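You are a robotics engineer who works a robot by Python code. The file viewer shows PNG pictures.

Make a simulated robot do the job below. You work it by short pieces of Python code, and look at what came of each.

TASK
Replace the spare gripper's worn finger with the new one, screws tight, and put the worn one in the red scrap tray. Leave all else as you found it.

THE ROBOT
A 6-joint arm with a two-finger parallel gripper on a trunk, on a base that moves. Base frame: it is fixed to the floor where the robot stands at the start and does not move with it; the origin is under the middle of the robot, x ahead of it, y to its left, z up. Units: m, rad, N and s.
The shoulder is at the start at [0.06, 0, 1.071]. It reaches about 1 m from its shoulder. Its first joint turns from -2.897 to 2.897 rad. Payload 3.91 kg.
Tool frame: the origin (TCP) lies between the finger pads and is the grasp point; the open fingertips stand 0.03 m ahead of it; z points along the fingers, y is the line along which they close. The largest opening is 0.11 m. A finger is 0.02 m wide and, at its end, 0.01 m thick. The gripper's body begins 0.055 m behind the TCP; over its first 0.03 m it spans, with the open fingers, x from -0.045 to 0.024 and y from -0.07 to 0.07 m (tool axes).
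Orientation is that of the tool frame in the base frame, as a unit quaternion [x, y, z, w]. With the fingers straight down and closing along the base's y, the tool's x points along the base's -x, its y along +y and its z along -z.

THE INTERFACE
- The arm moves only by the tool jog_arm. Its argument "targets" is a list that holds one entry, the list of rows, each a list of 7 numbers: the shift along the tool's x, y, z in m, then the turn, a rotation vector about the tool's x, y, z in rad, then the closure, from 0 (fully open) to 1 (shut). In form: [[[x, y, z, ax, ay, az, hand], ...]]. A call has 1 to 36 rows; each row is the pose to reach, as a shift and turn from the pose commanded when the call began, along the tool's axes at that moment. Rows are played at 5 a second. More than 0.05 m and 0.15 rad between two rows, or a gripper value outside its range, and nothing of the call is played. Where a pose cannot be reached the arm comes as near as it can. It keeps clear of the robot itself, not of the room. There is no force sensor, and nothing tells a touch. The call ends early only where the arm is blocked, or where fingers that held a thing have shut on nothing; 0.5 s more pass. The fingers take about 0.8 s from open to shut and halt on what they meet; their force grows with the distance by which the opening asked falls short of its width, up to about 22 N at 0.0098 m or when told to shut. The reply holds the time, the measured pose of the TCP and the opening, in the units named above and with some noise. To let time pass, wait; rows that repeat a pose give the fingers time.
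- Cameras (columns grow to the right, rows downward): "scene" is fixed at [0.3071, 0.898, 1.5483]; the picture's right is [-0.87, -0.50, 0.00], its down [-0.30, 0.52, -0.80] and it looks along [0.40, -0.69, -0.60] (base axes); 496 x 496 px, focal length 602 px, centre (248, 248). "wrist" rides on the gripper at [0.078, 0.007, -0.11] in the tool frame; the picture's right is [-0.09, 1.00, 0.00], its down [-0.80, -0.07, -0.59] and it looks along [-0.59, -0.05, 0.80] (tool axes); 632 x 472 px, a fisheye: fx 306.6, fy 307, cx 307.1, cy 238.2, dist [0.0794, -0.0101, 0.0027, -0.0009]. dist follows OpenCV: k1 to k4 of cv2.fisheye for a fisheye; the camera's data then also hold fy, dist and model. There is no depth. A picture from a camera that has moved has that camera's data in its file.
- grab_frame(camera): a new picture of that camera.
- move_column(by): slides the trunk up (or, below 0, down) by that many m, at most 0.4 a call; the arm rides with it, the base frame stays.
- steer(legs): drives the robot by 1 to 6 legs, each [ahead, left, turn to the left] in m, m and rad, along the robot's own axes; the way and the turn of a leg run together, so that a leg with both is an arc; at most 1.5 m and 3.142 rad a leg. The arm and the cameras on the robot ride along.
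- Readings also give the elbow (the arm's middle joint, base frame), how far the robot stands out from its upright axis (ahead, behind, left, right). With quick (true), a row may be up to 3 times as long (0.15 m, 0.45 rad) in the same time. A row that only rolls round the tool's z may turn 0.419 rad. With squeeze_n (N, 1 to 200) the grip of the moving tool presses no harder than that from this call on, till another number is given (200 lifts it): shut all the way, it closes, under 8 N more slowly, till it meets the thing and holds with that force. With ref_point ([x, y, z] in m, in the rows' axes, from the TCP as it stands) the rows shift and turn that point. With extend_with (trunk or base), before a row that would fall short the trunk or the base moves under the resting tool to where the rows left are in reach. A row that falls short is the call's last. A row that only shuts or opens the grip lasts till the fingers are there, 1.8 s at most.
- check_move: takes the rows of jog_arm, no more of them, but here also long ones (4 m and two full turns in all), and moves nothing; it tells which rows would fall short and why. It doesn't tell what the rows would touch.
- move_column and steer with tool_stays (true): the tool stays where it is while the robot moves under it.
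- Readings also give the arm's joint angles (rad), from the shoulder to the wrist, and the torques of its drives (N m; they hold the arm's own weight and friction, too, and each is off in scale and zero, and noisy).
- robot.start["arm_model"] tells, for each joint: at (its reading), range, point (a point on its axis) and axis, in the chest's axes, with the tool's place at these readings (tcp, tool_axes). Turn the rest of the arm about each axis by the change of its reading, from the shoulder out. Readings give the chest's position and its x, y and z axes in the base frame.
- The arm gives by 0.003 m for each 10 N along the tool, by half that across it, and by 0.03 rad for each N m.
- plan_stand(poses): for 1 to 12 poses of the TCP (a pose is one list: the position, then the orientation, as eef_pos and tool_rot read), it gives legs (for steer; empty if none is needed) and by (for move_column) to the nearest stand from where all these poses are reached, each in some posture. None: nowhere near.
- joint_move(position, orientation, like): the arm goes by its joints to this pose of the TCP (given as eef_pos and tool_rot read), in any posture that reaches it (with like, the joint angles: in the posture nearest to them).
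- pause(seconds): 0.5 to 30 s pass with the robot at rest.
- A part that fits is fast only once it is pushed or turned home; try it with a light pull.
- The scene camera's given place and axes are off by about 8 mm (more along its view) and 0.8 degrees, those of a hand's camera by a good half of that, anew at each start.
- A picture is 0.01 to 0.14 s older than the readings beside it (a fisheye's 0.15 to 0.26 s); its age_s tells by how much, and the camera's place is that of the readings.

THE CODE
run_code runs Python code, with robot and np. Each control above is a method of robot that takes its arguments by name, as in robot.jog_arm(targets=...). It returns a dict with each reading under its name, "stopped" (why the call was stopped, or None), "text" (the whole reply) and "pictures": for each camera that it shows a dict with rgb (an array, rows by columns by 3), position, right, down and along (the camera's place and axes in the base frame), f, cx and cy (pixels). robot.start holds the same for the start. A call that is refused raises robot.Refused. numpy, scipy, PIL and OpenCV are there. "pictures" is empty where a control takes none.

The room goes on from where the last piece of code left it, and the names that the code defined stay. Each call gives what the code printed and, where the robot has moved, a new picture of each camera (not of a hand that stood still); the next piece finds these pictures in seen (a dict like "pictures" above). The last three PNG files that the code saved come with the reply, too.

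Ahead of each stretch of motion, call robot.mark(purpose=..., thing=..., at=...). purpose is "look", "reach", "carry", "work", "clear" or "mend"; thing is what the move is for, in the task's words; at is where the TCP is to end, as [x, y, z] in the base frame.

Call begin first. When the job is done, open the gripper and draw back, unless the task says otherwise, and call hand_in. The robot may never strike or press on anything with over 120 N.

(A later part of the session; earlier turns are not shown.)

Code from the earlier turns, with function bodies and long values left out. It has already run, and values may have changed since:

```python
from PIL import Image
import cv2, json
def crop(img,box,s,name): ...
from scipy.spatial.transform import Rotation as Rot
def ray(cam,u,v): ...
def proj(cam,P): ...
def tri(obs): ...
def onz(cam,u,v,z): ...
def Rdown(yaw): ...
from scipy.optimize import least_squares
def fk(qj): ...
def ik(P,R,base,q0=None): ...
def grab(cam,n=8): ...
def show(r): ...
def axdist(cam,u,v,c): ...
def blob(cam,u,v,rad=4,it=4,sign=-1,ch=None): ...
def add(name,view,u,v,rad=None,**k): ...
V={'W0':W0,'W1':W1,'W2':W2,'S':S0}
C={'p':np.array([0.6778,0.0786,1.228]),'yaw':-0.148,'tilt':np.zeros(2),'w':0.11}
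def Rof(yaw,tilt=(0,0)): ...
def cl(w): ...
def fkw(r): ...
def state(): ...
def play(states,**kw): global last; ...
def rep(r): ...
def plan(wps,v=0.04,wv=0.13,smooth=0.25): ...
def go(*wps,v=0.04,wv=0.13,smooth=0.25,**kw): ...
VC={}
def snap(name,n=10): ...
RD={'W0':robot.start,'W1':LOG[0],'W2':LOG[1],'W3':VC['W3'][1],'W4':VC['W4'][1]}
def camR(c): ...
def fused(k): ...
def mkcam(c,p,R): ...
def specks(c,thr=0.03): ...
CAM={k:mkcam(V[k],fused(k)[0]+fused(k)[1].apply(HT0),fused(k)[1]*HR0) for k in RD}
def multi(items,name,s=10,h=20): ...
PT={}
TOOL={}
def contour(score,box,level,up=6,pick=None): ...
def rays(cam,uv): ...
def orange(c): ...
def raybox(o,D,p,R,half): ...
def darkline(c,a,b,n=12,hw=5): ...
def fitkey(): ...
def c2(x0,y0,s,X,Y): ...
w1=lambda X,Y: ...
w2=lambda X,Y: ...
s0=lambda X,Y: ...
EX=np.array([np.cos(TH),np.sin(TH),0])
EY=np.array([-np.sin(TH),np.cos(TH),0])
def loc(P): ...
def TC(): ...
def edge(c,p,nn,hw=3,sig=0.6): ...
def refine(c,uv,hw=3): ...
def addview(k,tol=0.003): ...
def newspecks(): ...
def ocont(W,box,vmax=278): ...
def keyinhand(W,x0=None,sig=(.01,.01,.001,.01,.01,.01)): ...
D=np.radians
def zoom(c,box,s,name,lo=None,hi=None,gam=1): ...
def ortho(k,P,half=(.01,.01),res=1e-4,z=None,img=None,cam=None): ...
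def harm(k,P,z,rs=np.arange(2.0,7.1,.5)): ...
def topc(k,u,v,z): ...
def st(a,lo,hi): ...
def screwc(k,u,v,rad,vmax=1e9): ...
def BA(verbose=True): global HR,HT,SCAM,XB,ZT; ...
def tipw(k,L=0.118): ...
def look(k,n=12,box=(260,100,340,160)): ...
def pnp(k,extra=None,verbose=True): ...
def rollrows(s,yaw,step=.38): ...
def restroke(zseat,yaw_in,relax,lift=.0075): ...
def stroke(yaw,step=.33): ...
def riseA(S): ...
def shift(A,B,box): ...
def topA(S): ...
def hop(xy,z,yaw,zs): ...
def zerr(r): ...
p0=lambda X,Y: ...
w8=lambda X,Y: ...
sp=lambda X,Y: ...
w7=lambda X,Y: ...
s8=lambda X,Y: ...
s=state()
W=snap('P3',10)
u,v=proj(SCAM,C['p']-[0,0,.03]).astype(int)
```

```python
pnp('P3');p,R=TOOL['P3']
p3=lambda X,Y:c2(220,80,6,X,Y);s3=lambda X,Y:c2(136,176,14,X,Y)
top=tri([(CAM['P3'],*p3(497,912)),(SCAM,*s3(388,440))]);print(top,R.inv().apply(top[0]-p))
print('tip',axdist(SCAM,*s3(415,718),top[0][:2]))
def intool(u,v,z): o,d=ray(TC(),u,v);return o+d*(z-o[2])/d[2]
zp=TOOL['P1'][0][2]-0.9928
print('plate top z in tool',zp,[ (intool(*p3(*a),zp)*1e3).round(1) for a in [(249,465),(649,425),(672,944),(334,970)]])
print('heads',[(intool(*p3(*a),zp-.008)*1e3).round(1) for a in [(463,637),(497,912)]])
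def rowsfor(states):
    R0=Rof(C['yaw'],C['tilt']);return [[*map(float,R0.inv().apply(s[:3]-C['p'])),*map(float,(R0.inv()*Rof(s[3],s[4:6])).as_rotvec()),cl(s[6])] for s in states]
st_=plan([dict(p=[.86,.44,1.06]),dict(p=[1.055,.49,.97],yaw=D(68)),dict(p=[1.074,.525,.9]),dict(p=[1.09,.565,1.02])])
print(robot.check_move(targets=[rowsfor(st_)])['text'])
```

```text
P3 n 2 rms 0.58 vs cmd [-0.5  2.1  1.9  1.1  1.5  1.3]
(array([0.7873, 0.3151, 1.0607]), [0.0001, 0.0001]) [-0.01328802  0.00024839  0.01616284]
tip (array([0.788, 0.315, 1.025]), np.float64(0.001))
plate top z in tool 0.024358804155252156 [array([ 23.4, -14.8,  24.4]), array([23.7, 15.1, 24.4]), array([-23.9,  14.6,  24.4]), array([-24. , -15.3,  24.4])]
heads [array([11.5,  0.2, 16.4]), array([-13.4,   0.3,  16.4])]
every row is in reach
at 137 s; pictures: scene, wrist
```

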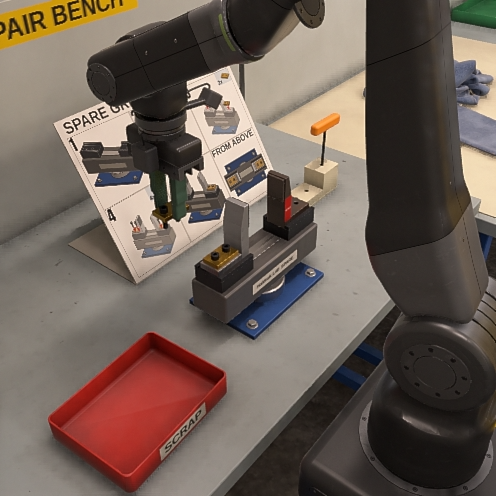

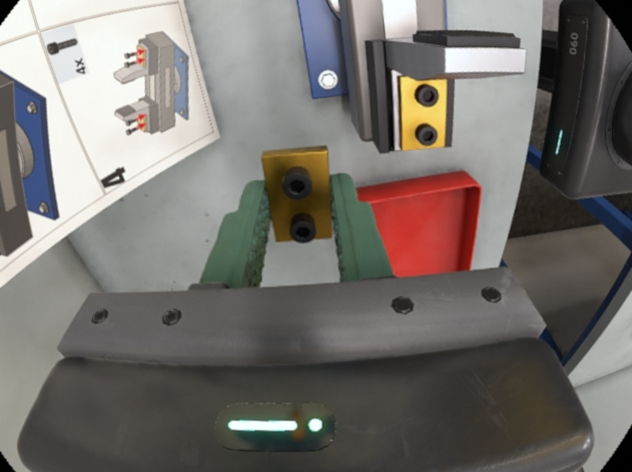

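```python
r=go(dict(p=[.85,.45,1.065]),dict(p=[1.072,.520,1.035],yaw=D(68)),dict(z=1.025,v=.004),smooth=.4)
W=snap('N0',16);pnp('N0') if False else None
zoom(W,(240,70,370,200),8,'a.png',0,240,1)
```

```text
t 141.0   cmd [1.072 0.52  1.025] 68.0 w 0.0296 | err mm [-0.4  0.2  1.3] fk [-2.1  0.3  1.2] mrad [-2.  4.  4.] [-1.  1.  6.] 
   q [-0.426, 1.152, 0.0, 0.445, -0.002, 1.541, -0.915] tq [-0.04, -29.13, -1.24, -7.2, -1.26, 0.28, 0.02] chest [0.2896, 0.3906, 1.0713]
at 141 s; pictures: scene, wrist, a.png
```

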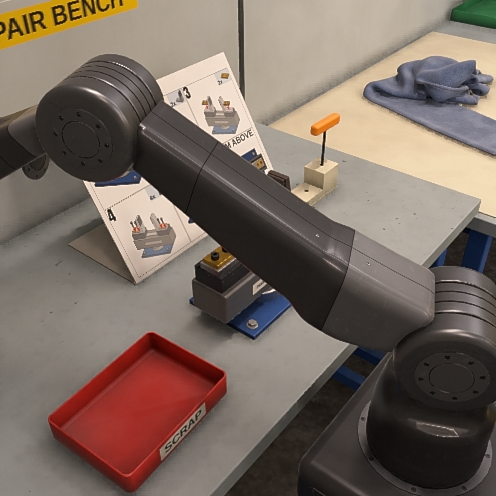

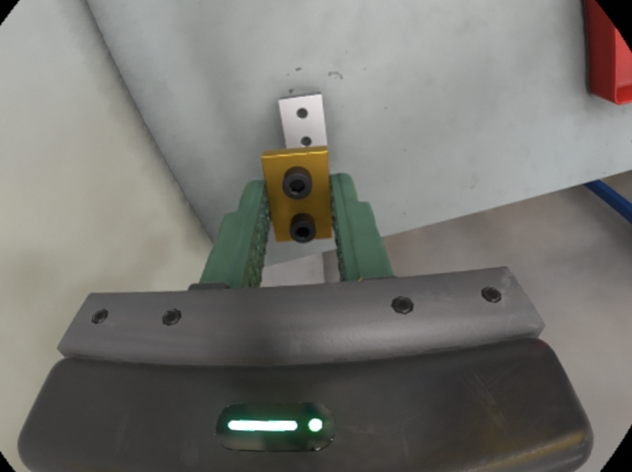

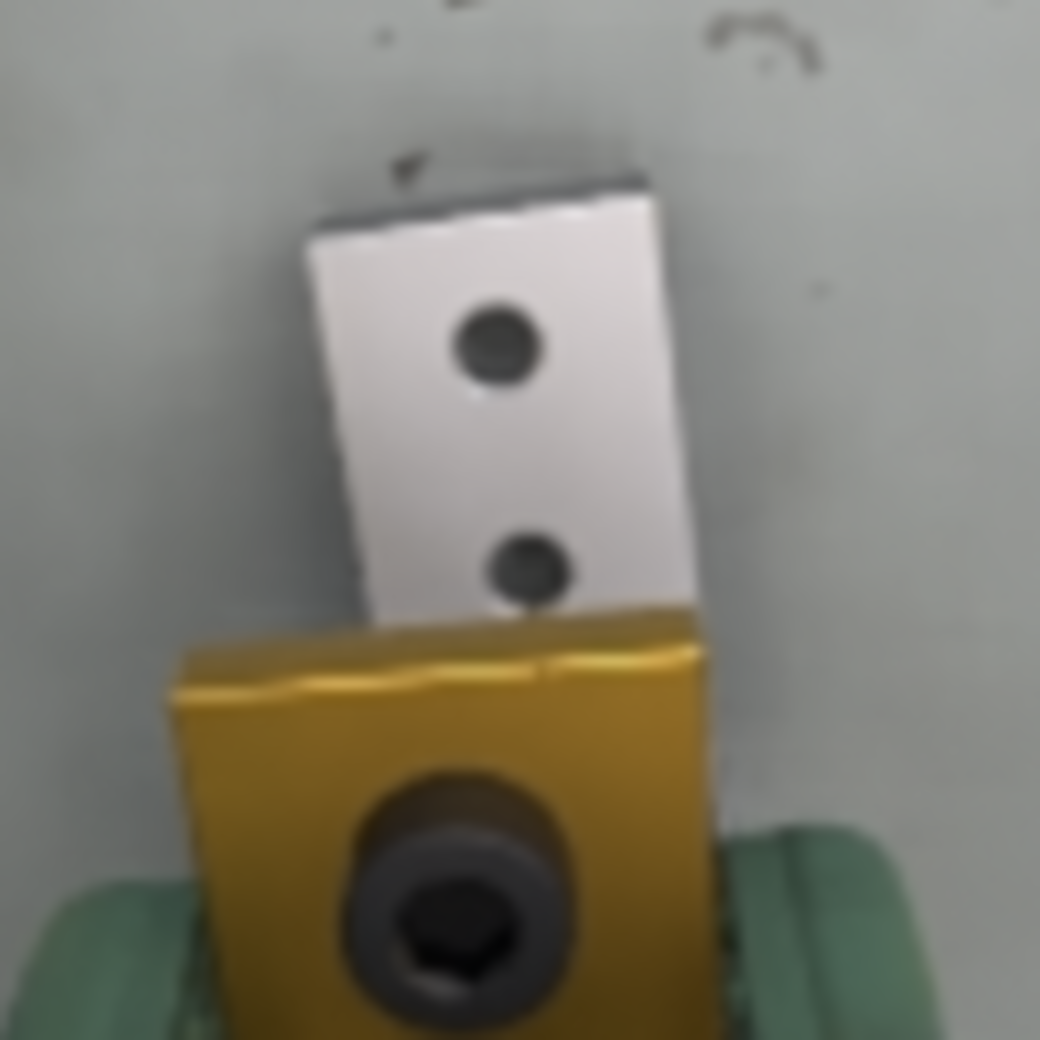

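```python
def setcam(k):
    RD[k]=VC[k][1];p,R=fused(k);del RD[k];TOOL[k]=(p,R);CAM[k]=mkcam(V[k],p+R.apply(HT),R*HR)
def seg(a,b,n=10):
    a=np.array(a,float);b=np.array(b,float);t=np.linspace(0,1,n)[:,None];return (a+t*(b-a))*1e-3,np.tile((b-a)/np.linalg.norm(b-a),(n,1))
def circ(c,r_,n=16,a0=0,a1=360):
    a=np.radians(np.linspace(a0,a1,n,endpoint=(a1-a0<360)));return (np.array(c)+r_*np.c_[np.cos(a),np.sin(a),0*a])*1e-3,np.c_[-np.sin(a),np.cos(a),0*a]
def fitmodel(img,cam,els,pose,free=(0,1,3),hws=(3,2,2),name=None,box=None,frame=None,gmin=2):
    # pose: x,y,z,yaw(of model x axis),rx,ry ; returns the fitted pose and per-element mean residual in px
    P=np.vstack([e[0] for e in els]);T=np.vstack([e[1] for e in els]);eid=np.concatenate([[i]*len(e[0]) for i,e in enumerate(els)]);pose=np.array(pose,float);free=list(free)
    def W_(ps,Q):
        Q=(Rot.from_euler('z',ps[3])*Rot.from_rotvec([ps[4],ps[5],0])).apply(Q)+ps[:3]
        return Q if frame is None else frame.apply(Q)
    for hw in hws:
        uv=proj(cam,W_(pose,P));t=proj(cam,W_(pose,P+T*1e-4))-uv;t/=np.linalg.norm(t,axis=1,keepdims=True);N=np.c_[-t[:,1],t[:,0]]
        E=[edge(img,a,b,hw) for a,b in zip(uv,N)];M=np.array([e[0] for e in E]);ok=np.array([e[1]>gmin for e in E])
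        def f(x):
            ps=pose.copy();ps[free]+=x;return ((proj(cam,W_(ps,P))-M)*N).sum(1)[ok]
        s=least_squares(f,np.zeros(len(free)),loss='soft_l1',f_scale=.3,x_scale=1e-3);pose[free]+=s.x
    print('  resid px',[round(float(s.fun[eid[ok]==i].mean()),2) if (eid[ok]==i).any() else None for i in range(len(els))],'rms',s.fun.std().round(2),ok.sum(),'/',len(ok))
    if name:
        uv=proj(cam,W_(pose,P));b=box or (int(uv[:,0].min())-15,max(int(uv[:,1].min())-15,0),int(uv[:,0].max())+15,int(uv[:,1].max())+15);sc_=int(1000/max(b[2]-b[0],b[3]-b[1]));a=np.ascontiguousarray(zoom(img,b,sc_,None,0,240,.8))
        for q in uv: cv2.circle(a,(int((q[0]-b[0]+.5)*sc_),int((q[1]-b[1]+.5)*sc_)),2,(255,0,0),-1)
        Image.fromarray(a).save(name)
    return pose
setcam('N0')
h=[onz(CAM['N0'],*blob(V['N0'],*c2(240,70,8,*a),6.5),.8711) for a in [(497,345),(529,570)]];print(h,np.linalg.norm(h[1]-h[0]),np.degrees(np.arctan2(*(h[1]-h[0])[1::-1])))
# finger frame: origin midway between the holes on the foot's top; y toward the upright
FOOT=[seg((18,-24,0),(18,14,0)),seg((-18,14,0),(-18,-24,0)),seg((-16,-26.5,0),(16,-26.5,0)),circ((0,-12.5,0),4.5),circ((0,12.5,0),4.5,12,140,400)]
NF=fitmodel(V['N0'],CAM['N0'],FOOT,[*(h[0]+h[1])/2,D(-21),0,0],name='a.png');print(NF,np.degrees(NF[3]))
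print(fitmodel(V['N0'],CAM['N0'],FOOT,NF,free=(0,1,2,3)))
FL=Rot.from_matrix([[0,-1,0],[-1,0,0],[0,0,-1]])  # local (x',y',up) -> tool axes
PLATE=[seg((15,-22,0),(15,22,0)),seg((-15,22,0),(-15,-22,0)),seg((-13,-24,-8),(13,-24,-8)),seg((13,24,0),(8,24,0),4),seg((-8,24,0),(-13,24,0),4)]
PLH=fitmodel(V['P3'],TC(),PLATE,[0,0,-.0244,0,0,0],frame=FL);print('plate in hand',PLH*1e3)
for y in (-12,13):
    print(fitmodel(V['N0'],TC(),[circ((0,0,8),6.5,14,0,180),circ((0,0,0),6.5,14,180,360)],[0,y*1e-3,-.0244,0,0,0],free=(0,1),frame=FL)*1e3)
```

```text
[array([1.0664, 0.5103, 0.8711]), array([1.0748, 0.5344, 0.8711])] 0.02552195133605579 70.78411617589367
  resid px [0.03, 0.11, -0.11, 0.09, 0.22] rms 0.18 58 / 58
[ 1.07058899  0.52212277  0.8711     -0.33417928  0.          0.        ] -19.14706245905225
  resid px [0.05, 0.13, -0.1, 0.09, 0.22] rms 0.17 58 / 58
[ 1.07056468  0.52208332  0.87131227 -0.33419141  0.          0.        ]
  resid px [-0.12, -0.19, 0.07, 0.11, 0.11] rms 0.42 36 / 38
plate in hand [  0.07977249   0.5376439  -24.4         -4.30505846   0.           0.        ]
  resid px [0.05, 0.07] rms 0.14 28 / 28
[ -0.20263648 -11.09193993 -24.4          0.           0.           0.        ]
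  resid px [0.24, 0.3] rms 0.17 28 / 28
[ -0.28798497  13.91746054 -24.4          0.           0.           0.        ]
at 141 s; pictures: a.png
```

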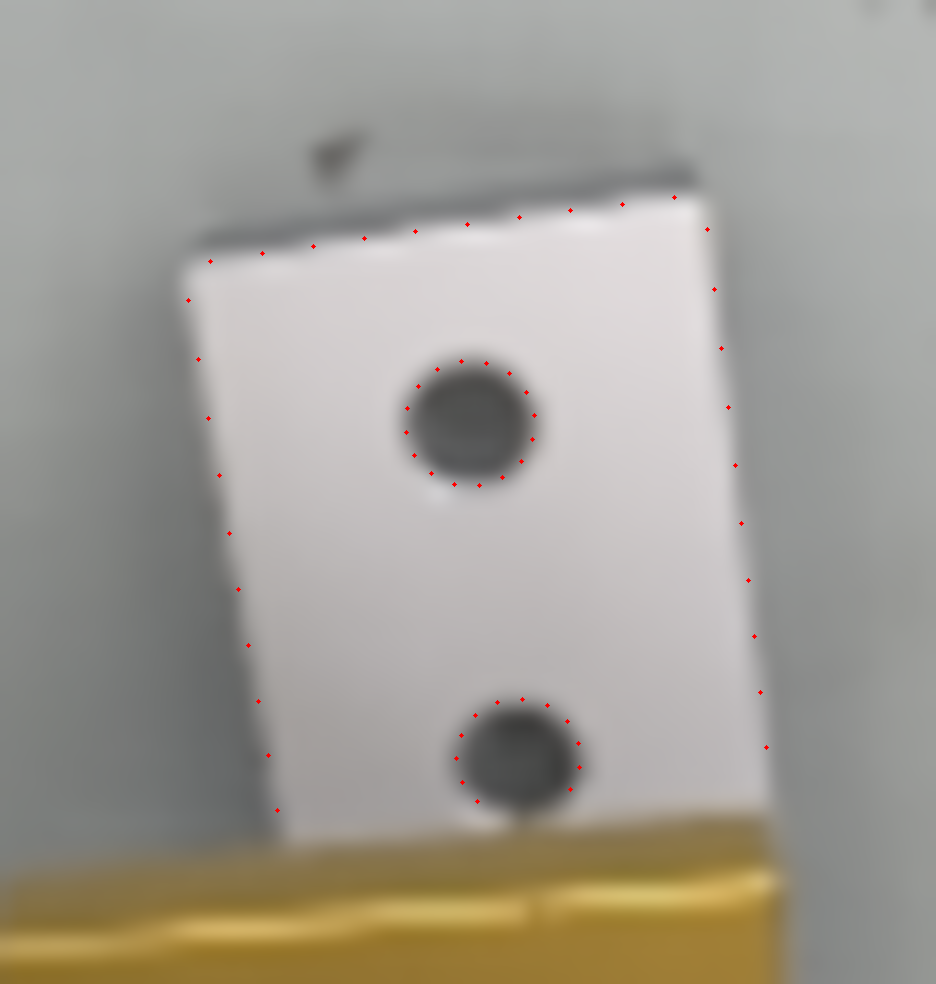

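```python
print(fitmodel(V['P3'],TC(),PLATE,[0,0,-.0244,0,0,0],free=(0,1,2,3),frame=FL)*1e3)
HEADS=[circ((0,-12.5,8),6.5,14,0,180),circ((0,-12.5,0),6.5,14,180,360),circ((0,12.5,8),6.5,14,0,180),circ((0,12.5,0),6.5,14,180,360)]
print(fitmodel(V['P3'],TC(),HEADS,[0,.001,-.0244,0,0,0],free=(0,1,2,3),frame=FL,name='b.png')*1e3)
yN=D(70.7);eN=np.array([np.cos(yN),np.sin(yN),0]);err=TOOL['N0'][0]-VC['N0'][0][:3];print(err)
tgt=NF[:3]-0.001*eN-err
r=go(dict(p=[tgt[0],tgt[1],0.98],yaw=yN),dict(z=0.932,v=.02),dict(z=0.9275,v=.002),smooth=.2)
W=snap('N1',16);setcam('N1')
FOOTE=[seg((18,-25,0),(18,-18,0),6),seg((-18,-14,0),(-18,-25,0),8),seg((-16,-26.5,0),(16,-26.5,0),20)]
def footin(k,z0,els=FOOTE,free=(0,1,2,3),name='a.png',y0=.001):
    ps=fitmodel(V[k],TC(),els,[0,y0,z0,0,0,0],free=free,frame=FL,hws=(4,2,2),name=name,box=(245,110,355,220));print('foot in hand',(ps*1e3).round(2));return ps
z0=NF[2]-TOOL['N1'][0][2];print(z0);footin('N1',z0);footin('N1',z0,free=(0,1,3))
p,R=TOOL['N1'];print('predicted',FL.inv().apply(R.inv().apply(NF[:3]-p))*1e3)
```

```text
resid px [-0.09, -0.15, 0.03, 0.05, 0.04] rms 0.35 35 / 38
[  0.12266136   0.61667239 -24.56387276  -4.40253272   0.           0.        ]
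  resid px [-0.02, -0.09, 0.07, 0.34] rms 0.37 56 / 56
[ -0.17579544   1.76370172 -25.01741428   4.5582332    0.           0.        ]
[-0.00088982 -0.00014651  0.00064597]
t 142.8   cmd [1.0711 0.5213 0.9275] 70.7 w 0.0296 | err mm [-0.5 -0.   0. ] fk [-1.6  0.4  1. ] mrad [-1.  2.  3.] [-1.  1.  3.] 
   q [-0.428, 1.236, 0.0, 0.548, -0.002, 1.354, -0.956] tq [-0.1, -29.71, -1.1, -6.51, -1.35, 0.27, 0.05] chest [0.2897, 0.3907, 1.0713]
-0.057129112798780635
  resid px [0.0, -0.0, 0.0] rms 0.17 34 / 34
foot in hand [ -0.6    2.5  -58.49   0.18   0.     0.  ]
  resid px [0.31, 0.22, 0.0] rms 0.21 34 / 34
foot in hand [ -0.62   2.1  -57.13  -1.04   0.     0.  ]
predicted [ -0.07328364   0.35693598 -57.12855028]
at 143 s; pictures: scene, wrist, b.png, a.png
```

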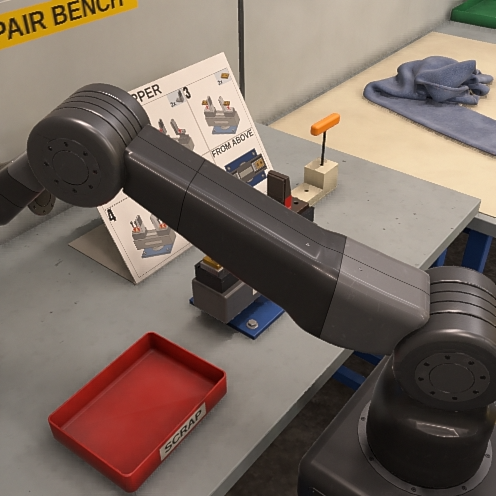

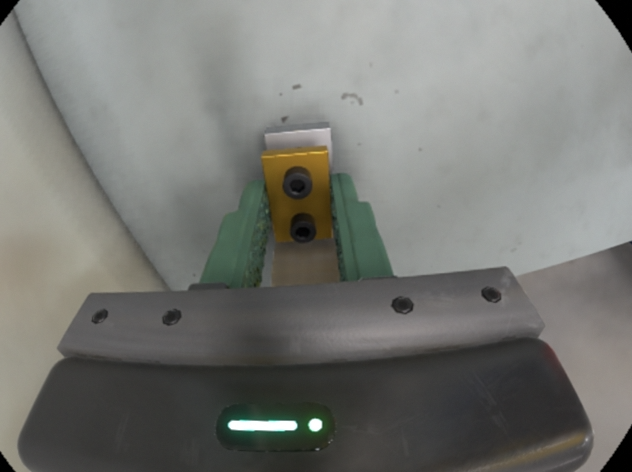

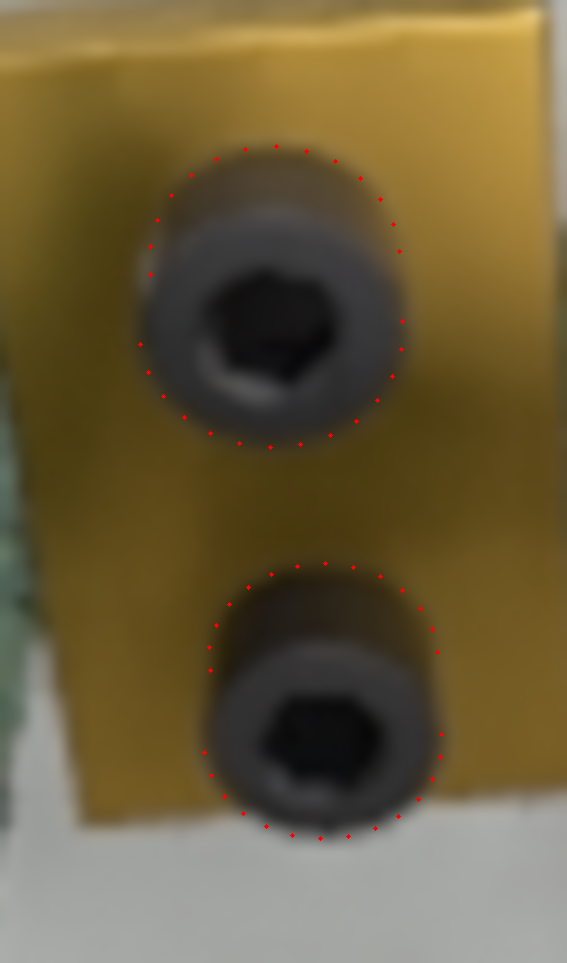

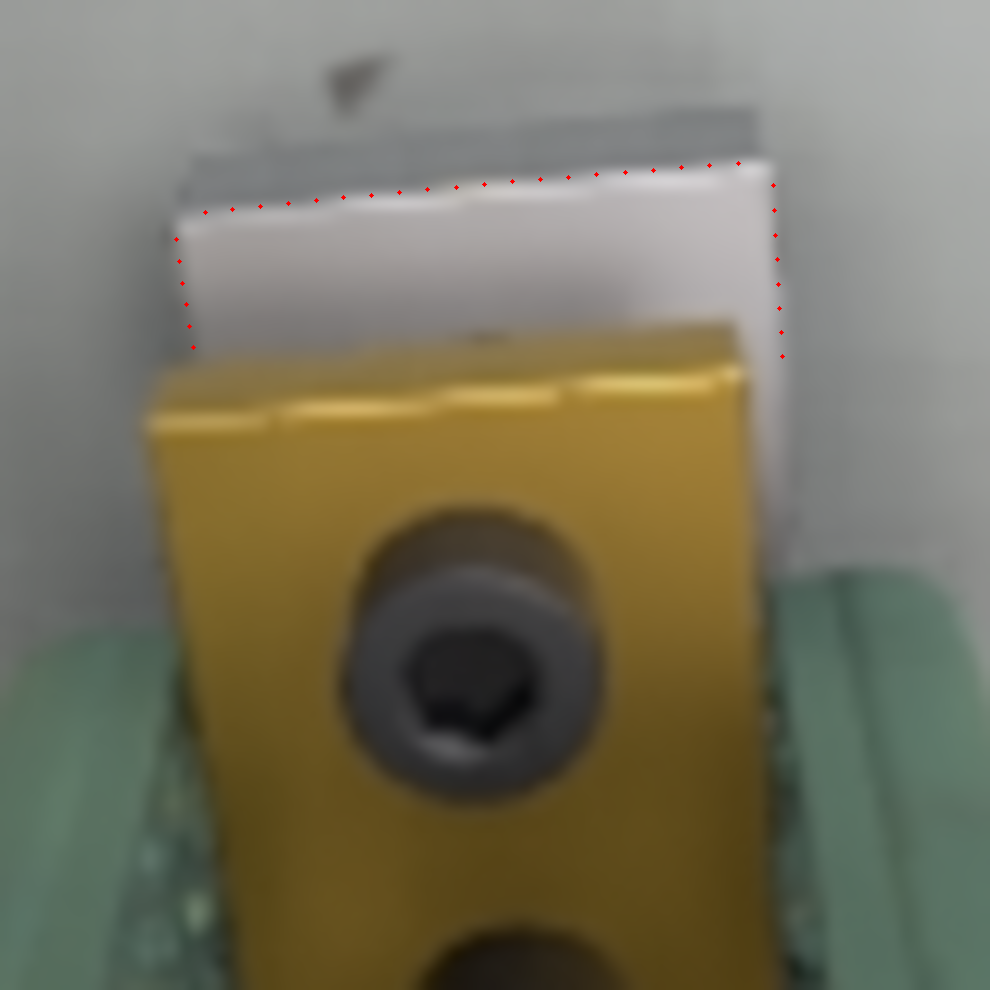

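```python
xN=np.array([np.sin(yN),-np.cos(yN),0])
r=go(dict(dp=-.0004*xN+.0007*eN+[0,0,-.001],n=1),dict(z=0.9155,v=.003),smooth=.1)
W=snap('N2',12);setcam('N2');z0=NF[2]-TOOL['N2'][0][2];print(z0);footin('N2',z0)
print(fitmodel(V['N2'],TC(),HEADS,[0,.001,-.0244,0,0,0],free=(0,1,2,3),frame=FL)*1e3)
zoom(W,(240,110,360,260),7,'b.png',0,240,.8)
```

```text
t 144.2   cmd [1.071  0.5221 0.9155] 70.7 w 0.0296 | err mm [-0.2 -0.6  0.3] fk [-1.6  0.3  0.6] mrad [1. 3. 3.] [-2.  3.  3.] 
   q [-0.429, 1.251, 0.0, 0.552, -0.002, 1.337, -0.955] tq [-0.03, -30.22, -0.97, -6.57, -1.24, 0.25, 0.01] chest [0.2898, 0.3907, 1.0713]
-0.04492630759405902
  resid px [-0.09, 0.0, -0.0] rms 0.25 34 / 34
foot in hand [  0.34   1.79 -48.47  -1.25   0.     0.  ]
  resid px [0.14, 0.05, 0.04, 0.32] rms 0.28 56 / 56
[ -0.31827674   1.58786293 -24.71567053   4.23033892   0.           0.        ]
at 144 s; pictures: scene, wrist, a.png, b.png
```

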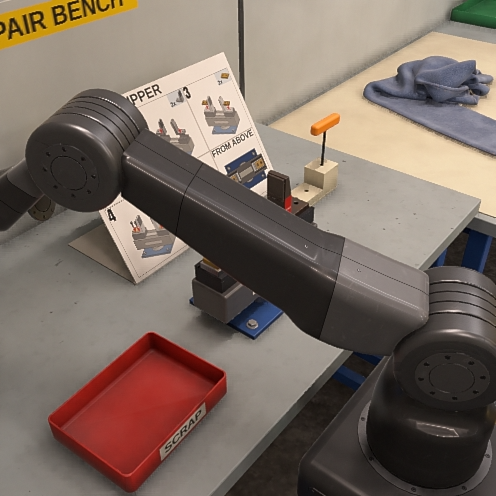

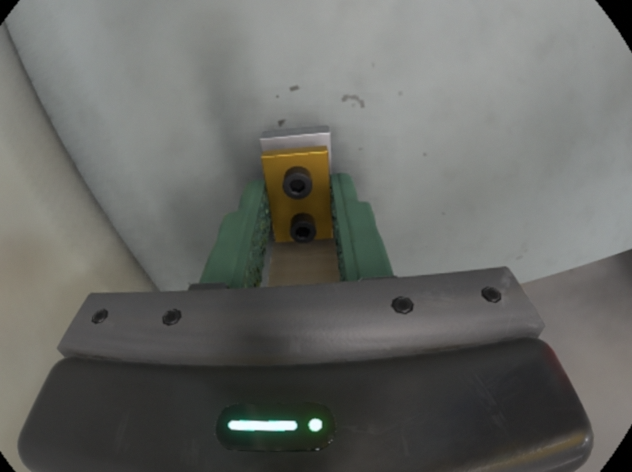

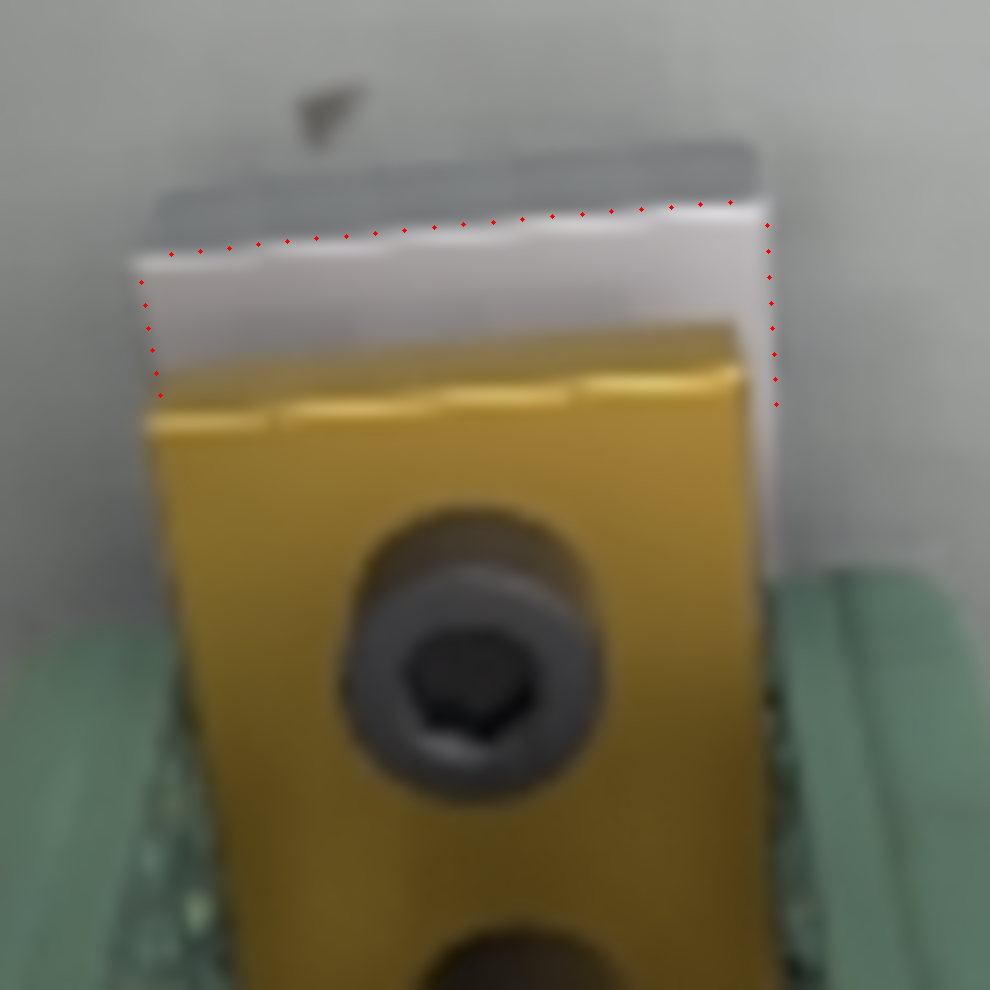

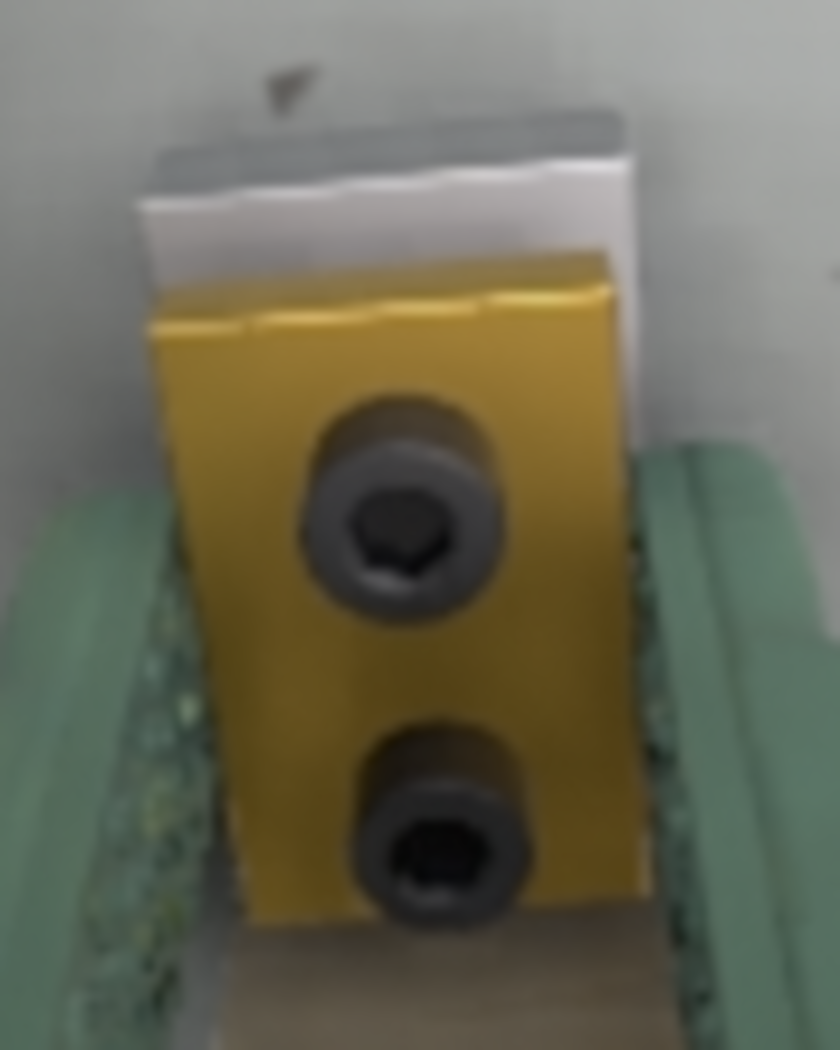

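```python
r=go(dict(dp=.0003*xN+[0,0,-.0135],v=.004),smooth=.15)
W=snap('N3',12);setcam('N3');z0=NF[2]-TOOL['N3'][0][2];print(z0);footin('N3',z0)
print(fitmodel(V['N3'],TC(),HEADS,[0,.001,-.018,0,0,0],free=(0,1,2,3),frame=FL,hws=(5,3,2))*1e3)
Image.fromarray(np.hstack([zoom(V[k],(245,115,350,260),6,None,0,240,.8) for k in ('P1','N3')])).save('b.png')
```

```text
t 145.5   cmd [1.0713 0.522  0.902 ] 70.7 w 0.0296 | err mm [-0.8 -0.2  1.8] fk [-2.   0.6  3.1] mrad [2. 1. 0.] [3. 1. 2.] 
   q [-0.428, 1.264, 0.0, 0.557, 0.002, 1.316, -0.956] tq [1.87, -26.1, -1.03, -5.24, -1.4, 0.28, 0.01] chest [0.2893, 0.3907, 1.0714]
-0.03339331820788216
  resid px [0.0, 0.0, -0.0] rms 0.18 32 / 34
foot in hand [  0.15   1.64 -34.58   2.8    0.     0.  ]
  resid px [0.02, -0.37, 0.06, 0.21] rms 0.65 49 / 56
[  0.18106086   1.05533435 -16.83619925   3.42456291   0.           0.        ]
at 146 s; pictures: scene, wrist, a.png, b.png
```

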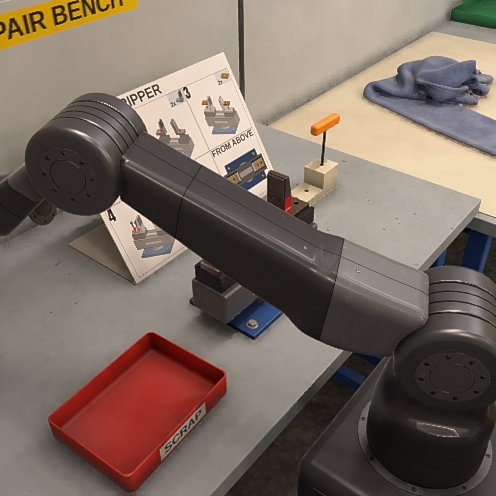

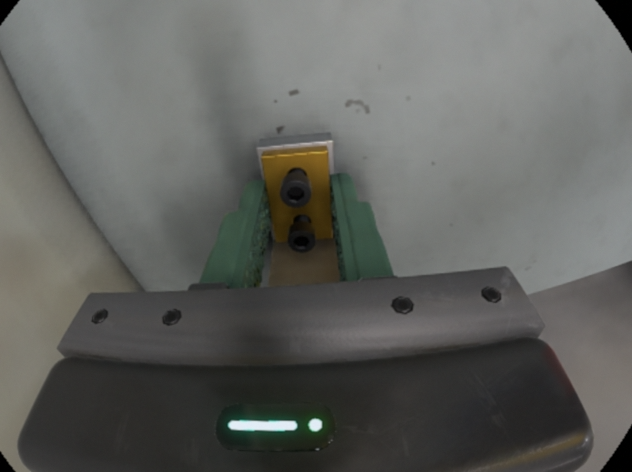

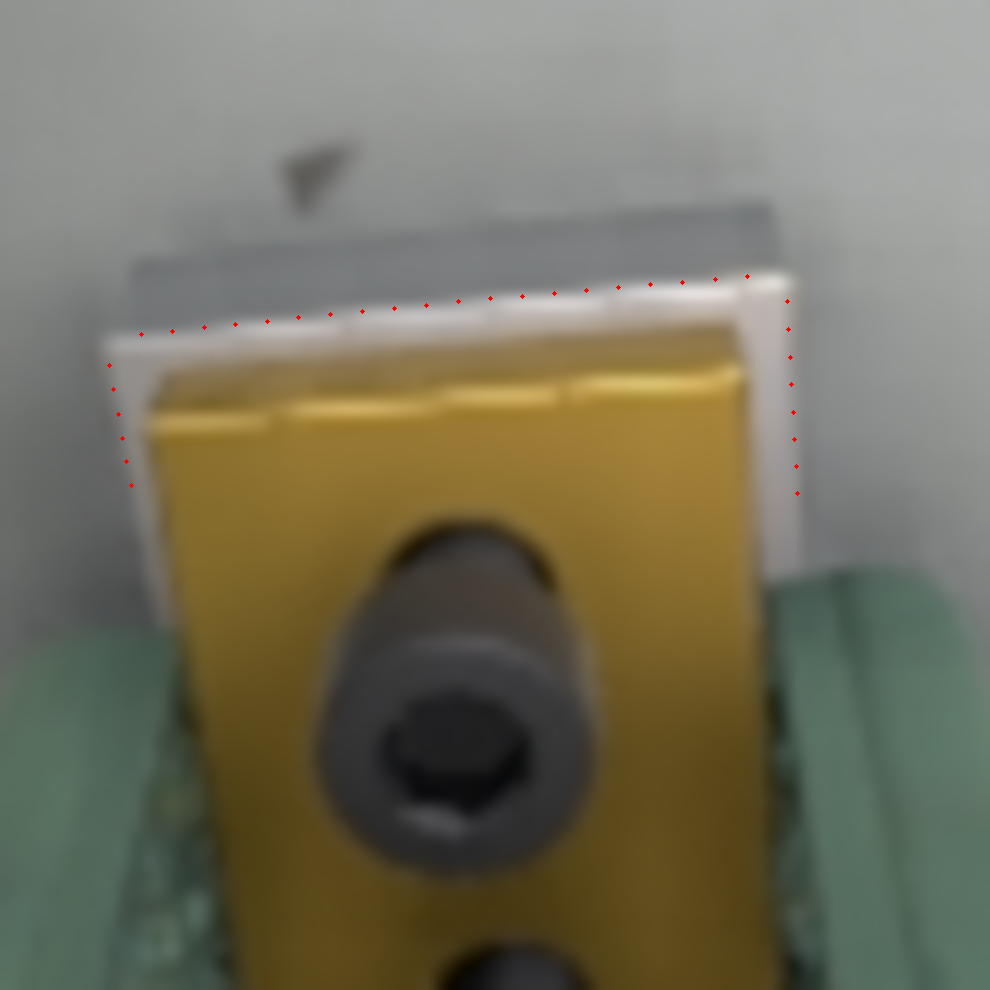

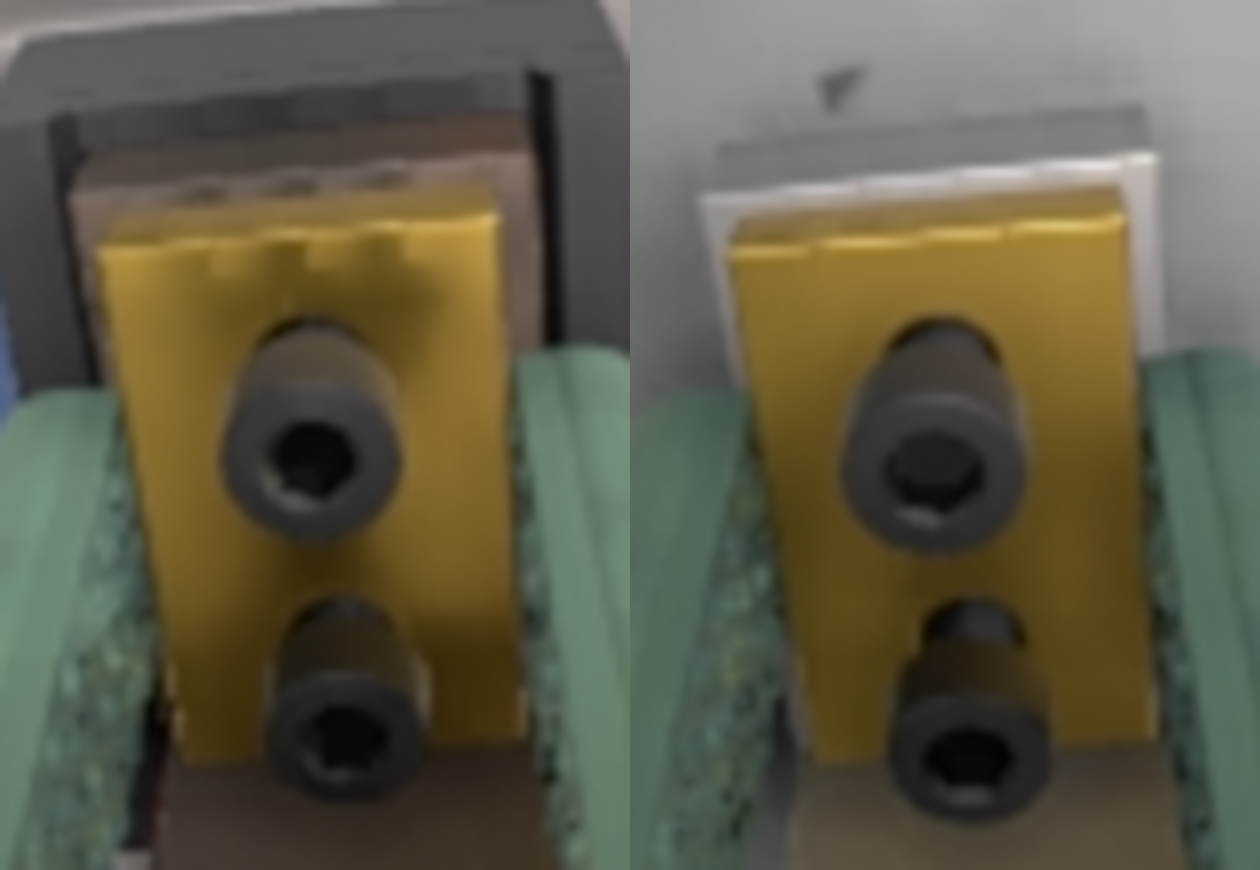

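```python
def wl(x,y,z): return np.r_[(PT['sA']+EX*x*1e-3+EY*y*1e-3)[:2],z]
robot.mark(purpose='clear',thing='clamp plate with the two screws',at=[1.07,0.52,1.0])
s=state();s[2]+=.001;s2=s.copy();s2[6]=.044;r=play([s,s2])
G=wl(0.4,49.3,1.04)
r=go(dict(z=0.96,w=.054,v=.025))
W=snap('N4',8);setcam('N4')
robot.mark(purpose='reach',thing='worn finger',at=[float(x) for x in G])
r=go(dict(p=[1.055,.515,1.02]),dict(p=[.85,.45,1.11]),dict(p=[G[0],G[1],1.135],yaw=D(81)),dict(z=1.044,v=.03),dict(z=1.04,v=.003),smooth=.3)
W=snap('F0',16);pnp('F0');print(loc(TOOL['F0'][0]))
Image.fromarray(np.hstack([zoom(V['N4'],(245,70,355,280),5,None,0,240,.8),zoom(W,(235,30,375,240),5,None,0,240,.8)])).save('a.png')
```

```text
t 146.4   cmd [1.0713 0.522  0.903 ] 70.7 w 0.0436 | err mm [-0.3  0.1  0.7] fk [-1.9  0.7  0.3] mrad [1. 3. 0.] [-0.  3.  3.] 
   q [-0.429, 1.267, 0.0, 0.555, 0.0, 1.318, -0.956] tq [-0.33, -29.42, -1.15, -6.12, -1.29, 0.26, 0.05] chest [0.2896, 0.3907, 1.0713]
t 147.8   cmd [1.0713 0.522  0.96  ] 70.7 w 0.0528 | err mm [0.  1.3 1. ] fk [-1.6  0.6  1.2] mrad [-0.  5.  1.] [-3.  5.  2.] 
   q [-0.429, 1.206, 0.0, 0.517, -0.002, 1.419, -0.955] tq [-0.49, -28.96, -1.34, -6.34, -1.28, 0.23, 0.06] chest [0.2896, 0.3907, 1.0713]
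t 153.1   cmd [0.6806 0.1518 1.04  ] 81.0 w 0.0528 | err mm [-0.5  0.3  0. ] fk [-1.   1.7  0.3] mrad [ 4. -0.  1.] [ 1. -1. -1.] 
   q [0.295, 0.408, 0.0, 1.744, 0.002, 0.986, -1.857] tq [-0.55, -14.34, -1.22, -4.83, -1.19, 0.26, 0.06] chest [0.2882, 0.391, 1.0702]
F0 n 5 rms 1.02 vs cmd [-1.3 -1.5  1.7  0.6  0.3 -0.7]
[  -0.6   47.6 1041.7]
at 153 s; pictures: scene, wrist, a.png
```

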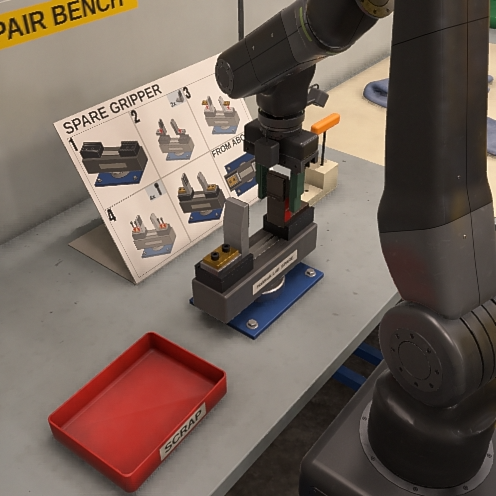

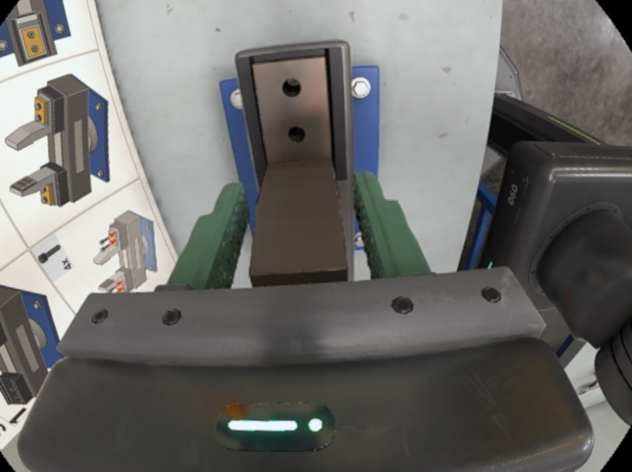

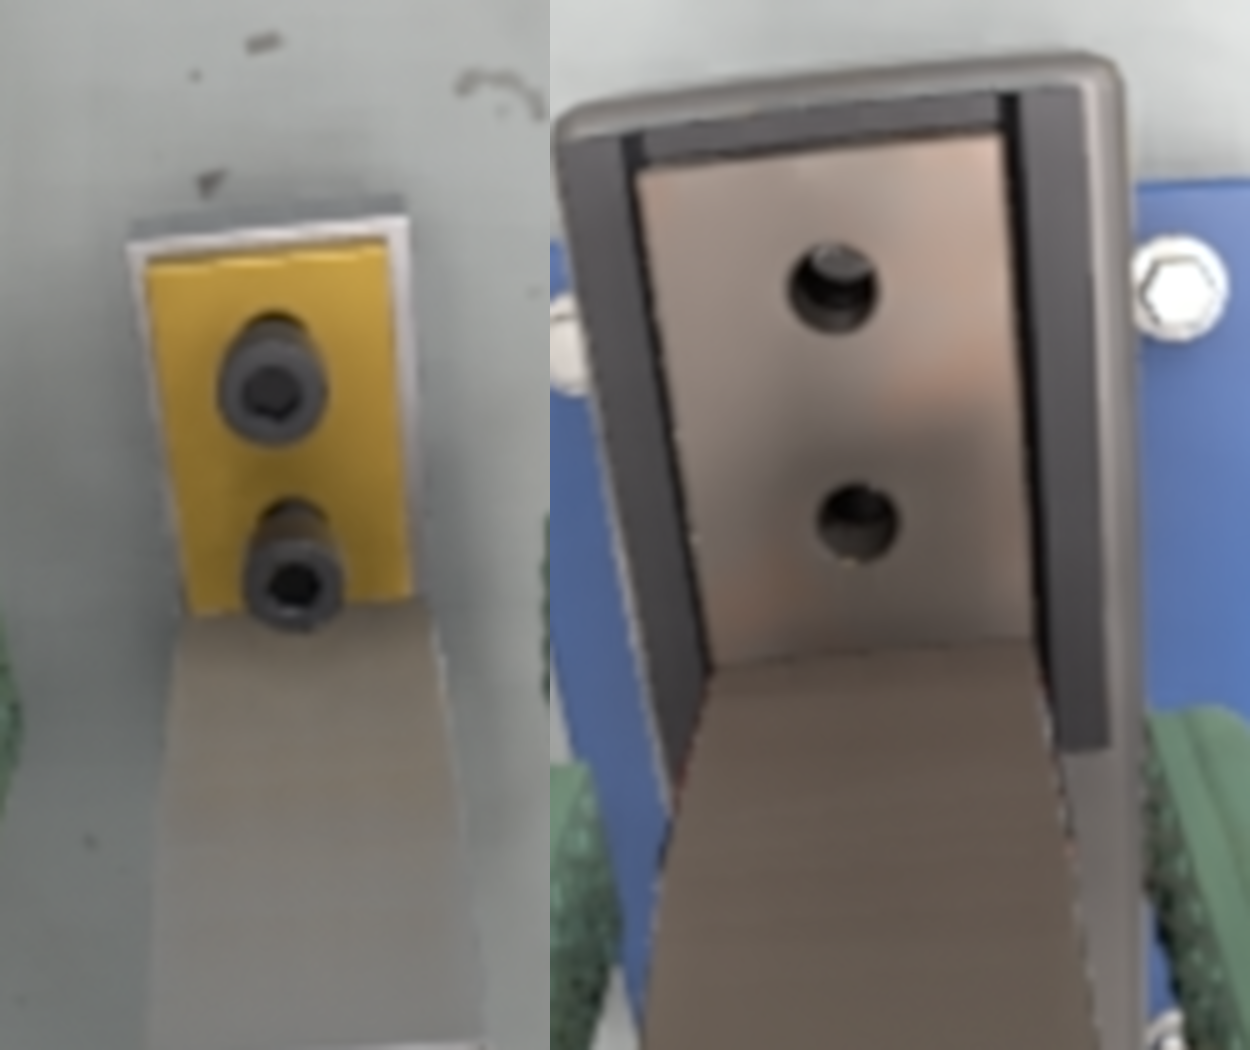

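```python
FOOTF=[seg((18,-24,0),(18,22,0),16),seg((-18,22,0),(-18,-24,0),16),seg((-16,-26.5,0),(16,-26.5,0),14),circ((0,-12.5,0),4.5),circ((0,12.5,0),4.5)]
WF=fitmodel(V['F0'],TC(),FOOTF,[0,-.036,-.056,0,0,0],free=(0,1,2,3),frame=FL,hws=(3,2,1.5),name='a.png');print('foot',WF*1e3)
CARR=[seg((-24,-30.3,-8),(-21,-30.3,-8),3),seg((-17,-30.3,-12),(17,-30.3,-12),14),seg((21,-30.3,-8),(24,-30.3,-8),3),seg((-26.5,40,-8),(-26.5,-28,-8),20),seg((26.5,0,-8),(26.5,36,-8),10),seg((-19.5,24,-8),(-19.5,-29,-8),14),seg((19.5,-29,-8),(19.5,14,-8),14)]
CF=fitmodel(V['F0'],TC(),CARR,WF,free=(0,1,3),frame=FL,hws=(2.5,1.5,1.5),name='b.png');print('carrier',CF*1e3)
```

```text
resid px [-0.08, -0.04, 0.06, -0.29, 0.22] rms 0.28 77 / 78
foot [ -0.18043451 -34.92616354 -56.20780181   0.28852927   0.           0.        ]
  resid px [-0.3, 0.05, 0.07, -0.13, None, -0.82, -0.63] rms 0.35 59 / 78
carrier [ -0.65612414 -35.25572253 -56.20780181   1.07644502   0.           0.        ]
at 153 s; pictures: a.png, b.png
```

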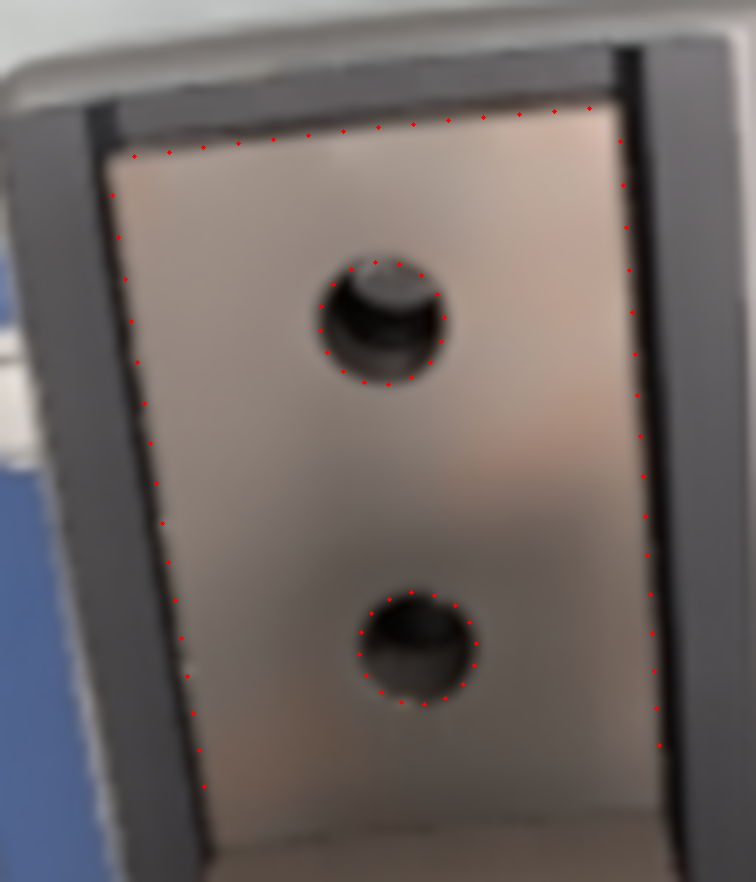

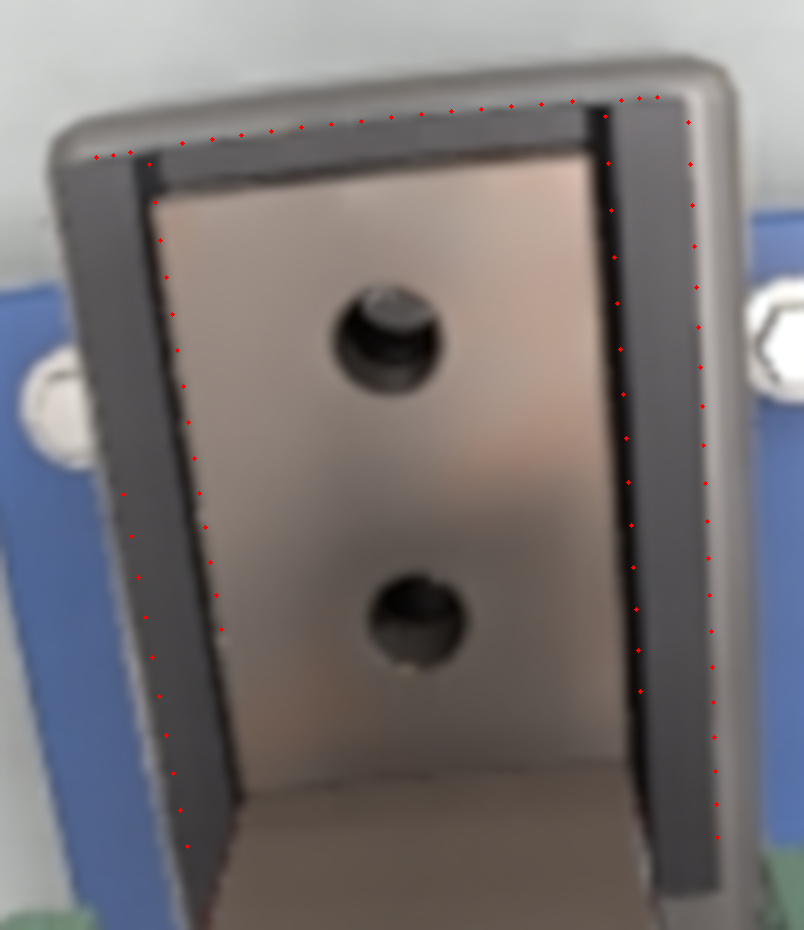

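```python
s=state();s[6]=0;r=play([s]);FGRASP=state()
robot.mark(purpose='carry',thing='worn finger',at=[0.703,0.53,0.931])
r=go(dict(z=1.058,v=.008),dict(p=wl(0.4,103,1.09),v=.025),dict(dp=[0,.001,.003],v=.003),smooth=.2)
W=snap('C0',20);addview('C0')
zoom(W,(235,0,375,170),6,'a.png',0,200,.8);zoom(V['SC0'],(235,130,335,250),8,'b.png',0,230,.7)
```

```text
t 154.3   cmd [0.6806 0.1518 1.04  ] 81.0 w 0.036 | err mm [-0.3  0.3 -0.4] fk [-0.5  1.5 -0.4] mrad [6. 7. 1.] [5. 7. 1.] 
   q [0.295, 0.414, 0.0, 1.738, 0.002, 0.995, -1.859] tq [-0.12, -14.58, -1.33, -6.15, -1.26, -0.14, 0.06] chest [0.2881, 0.3911, 1.0702]
t 156.1   cmd [0.689  0.2058 1.093 ] 81.0 w 0.036 | err mm [-0.2  0.6  0.3] fk [-1.3  2.4 -0.2] mrad [ 4.  3. -1.] [ 4.  6. -1.] 
   q [0.157, 0.288, 0.0, 1.724, 0.003, 1.133, -1.719] tq [0.12, -12.61, -1.3, -6.31, -1.24, 0.31, 0.0] chest [0.2881, 0.3912, 1.0702]
C0 matched 3 off [ 1.   3.2 -0. ]
at 156 s; pictures: scene, wrist, a.png, b.png
```

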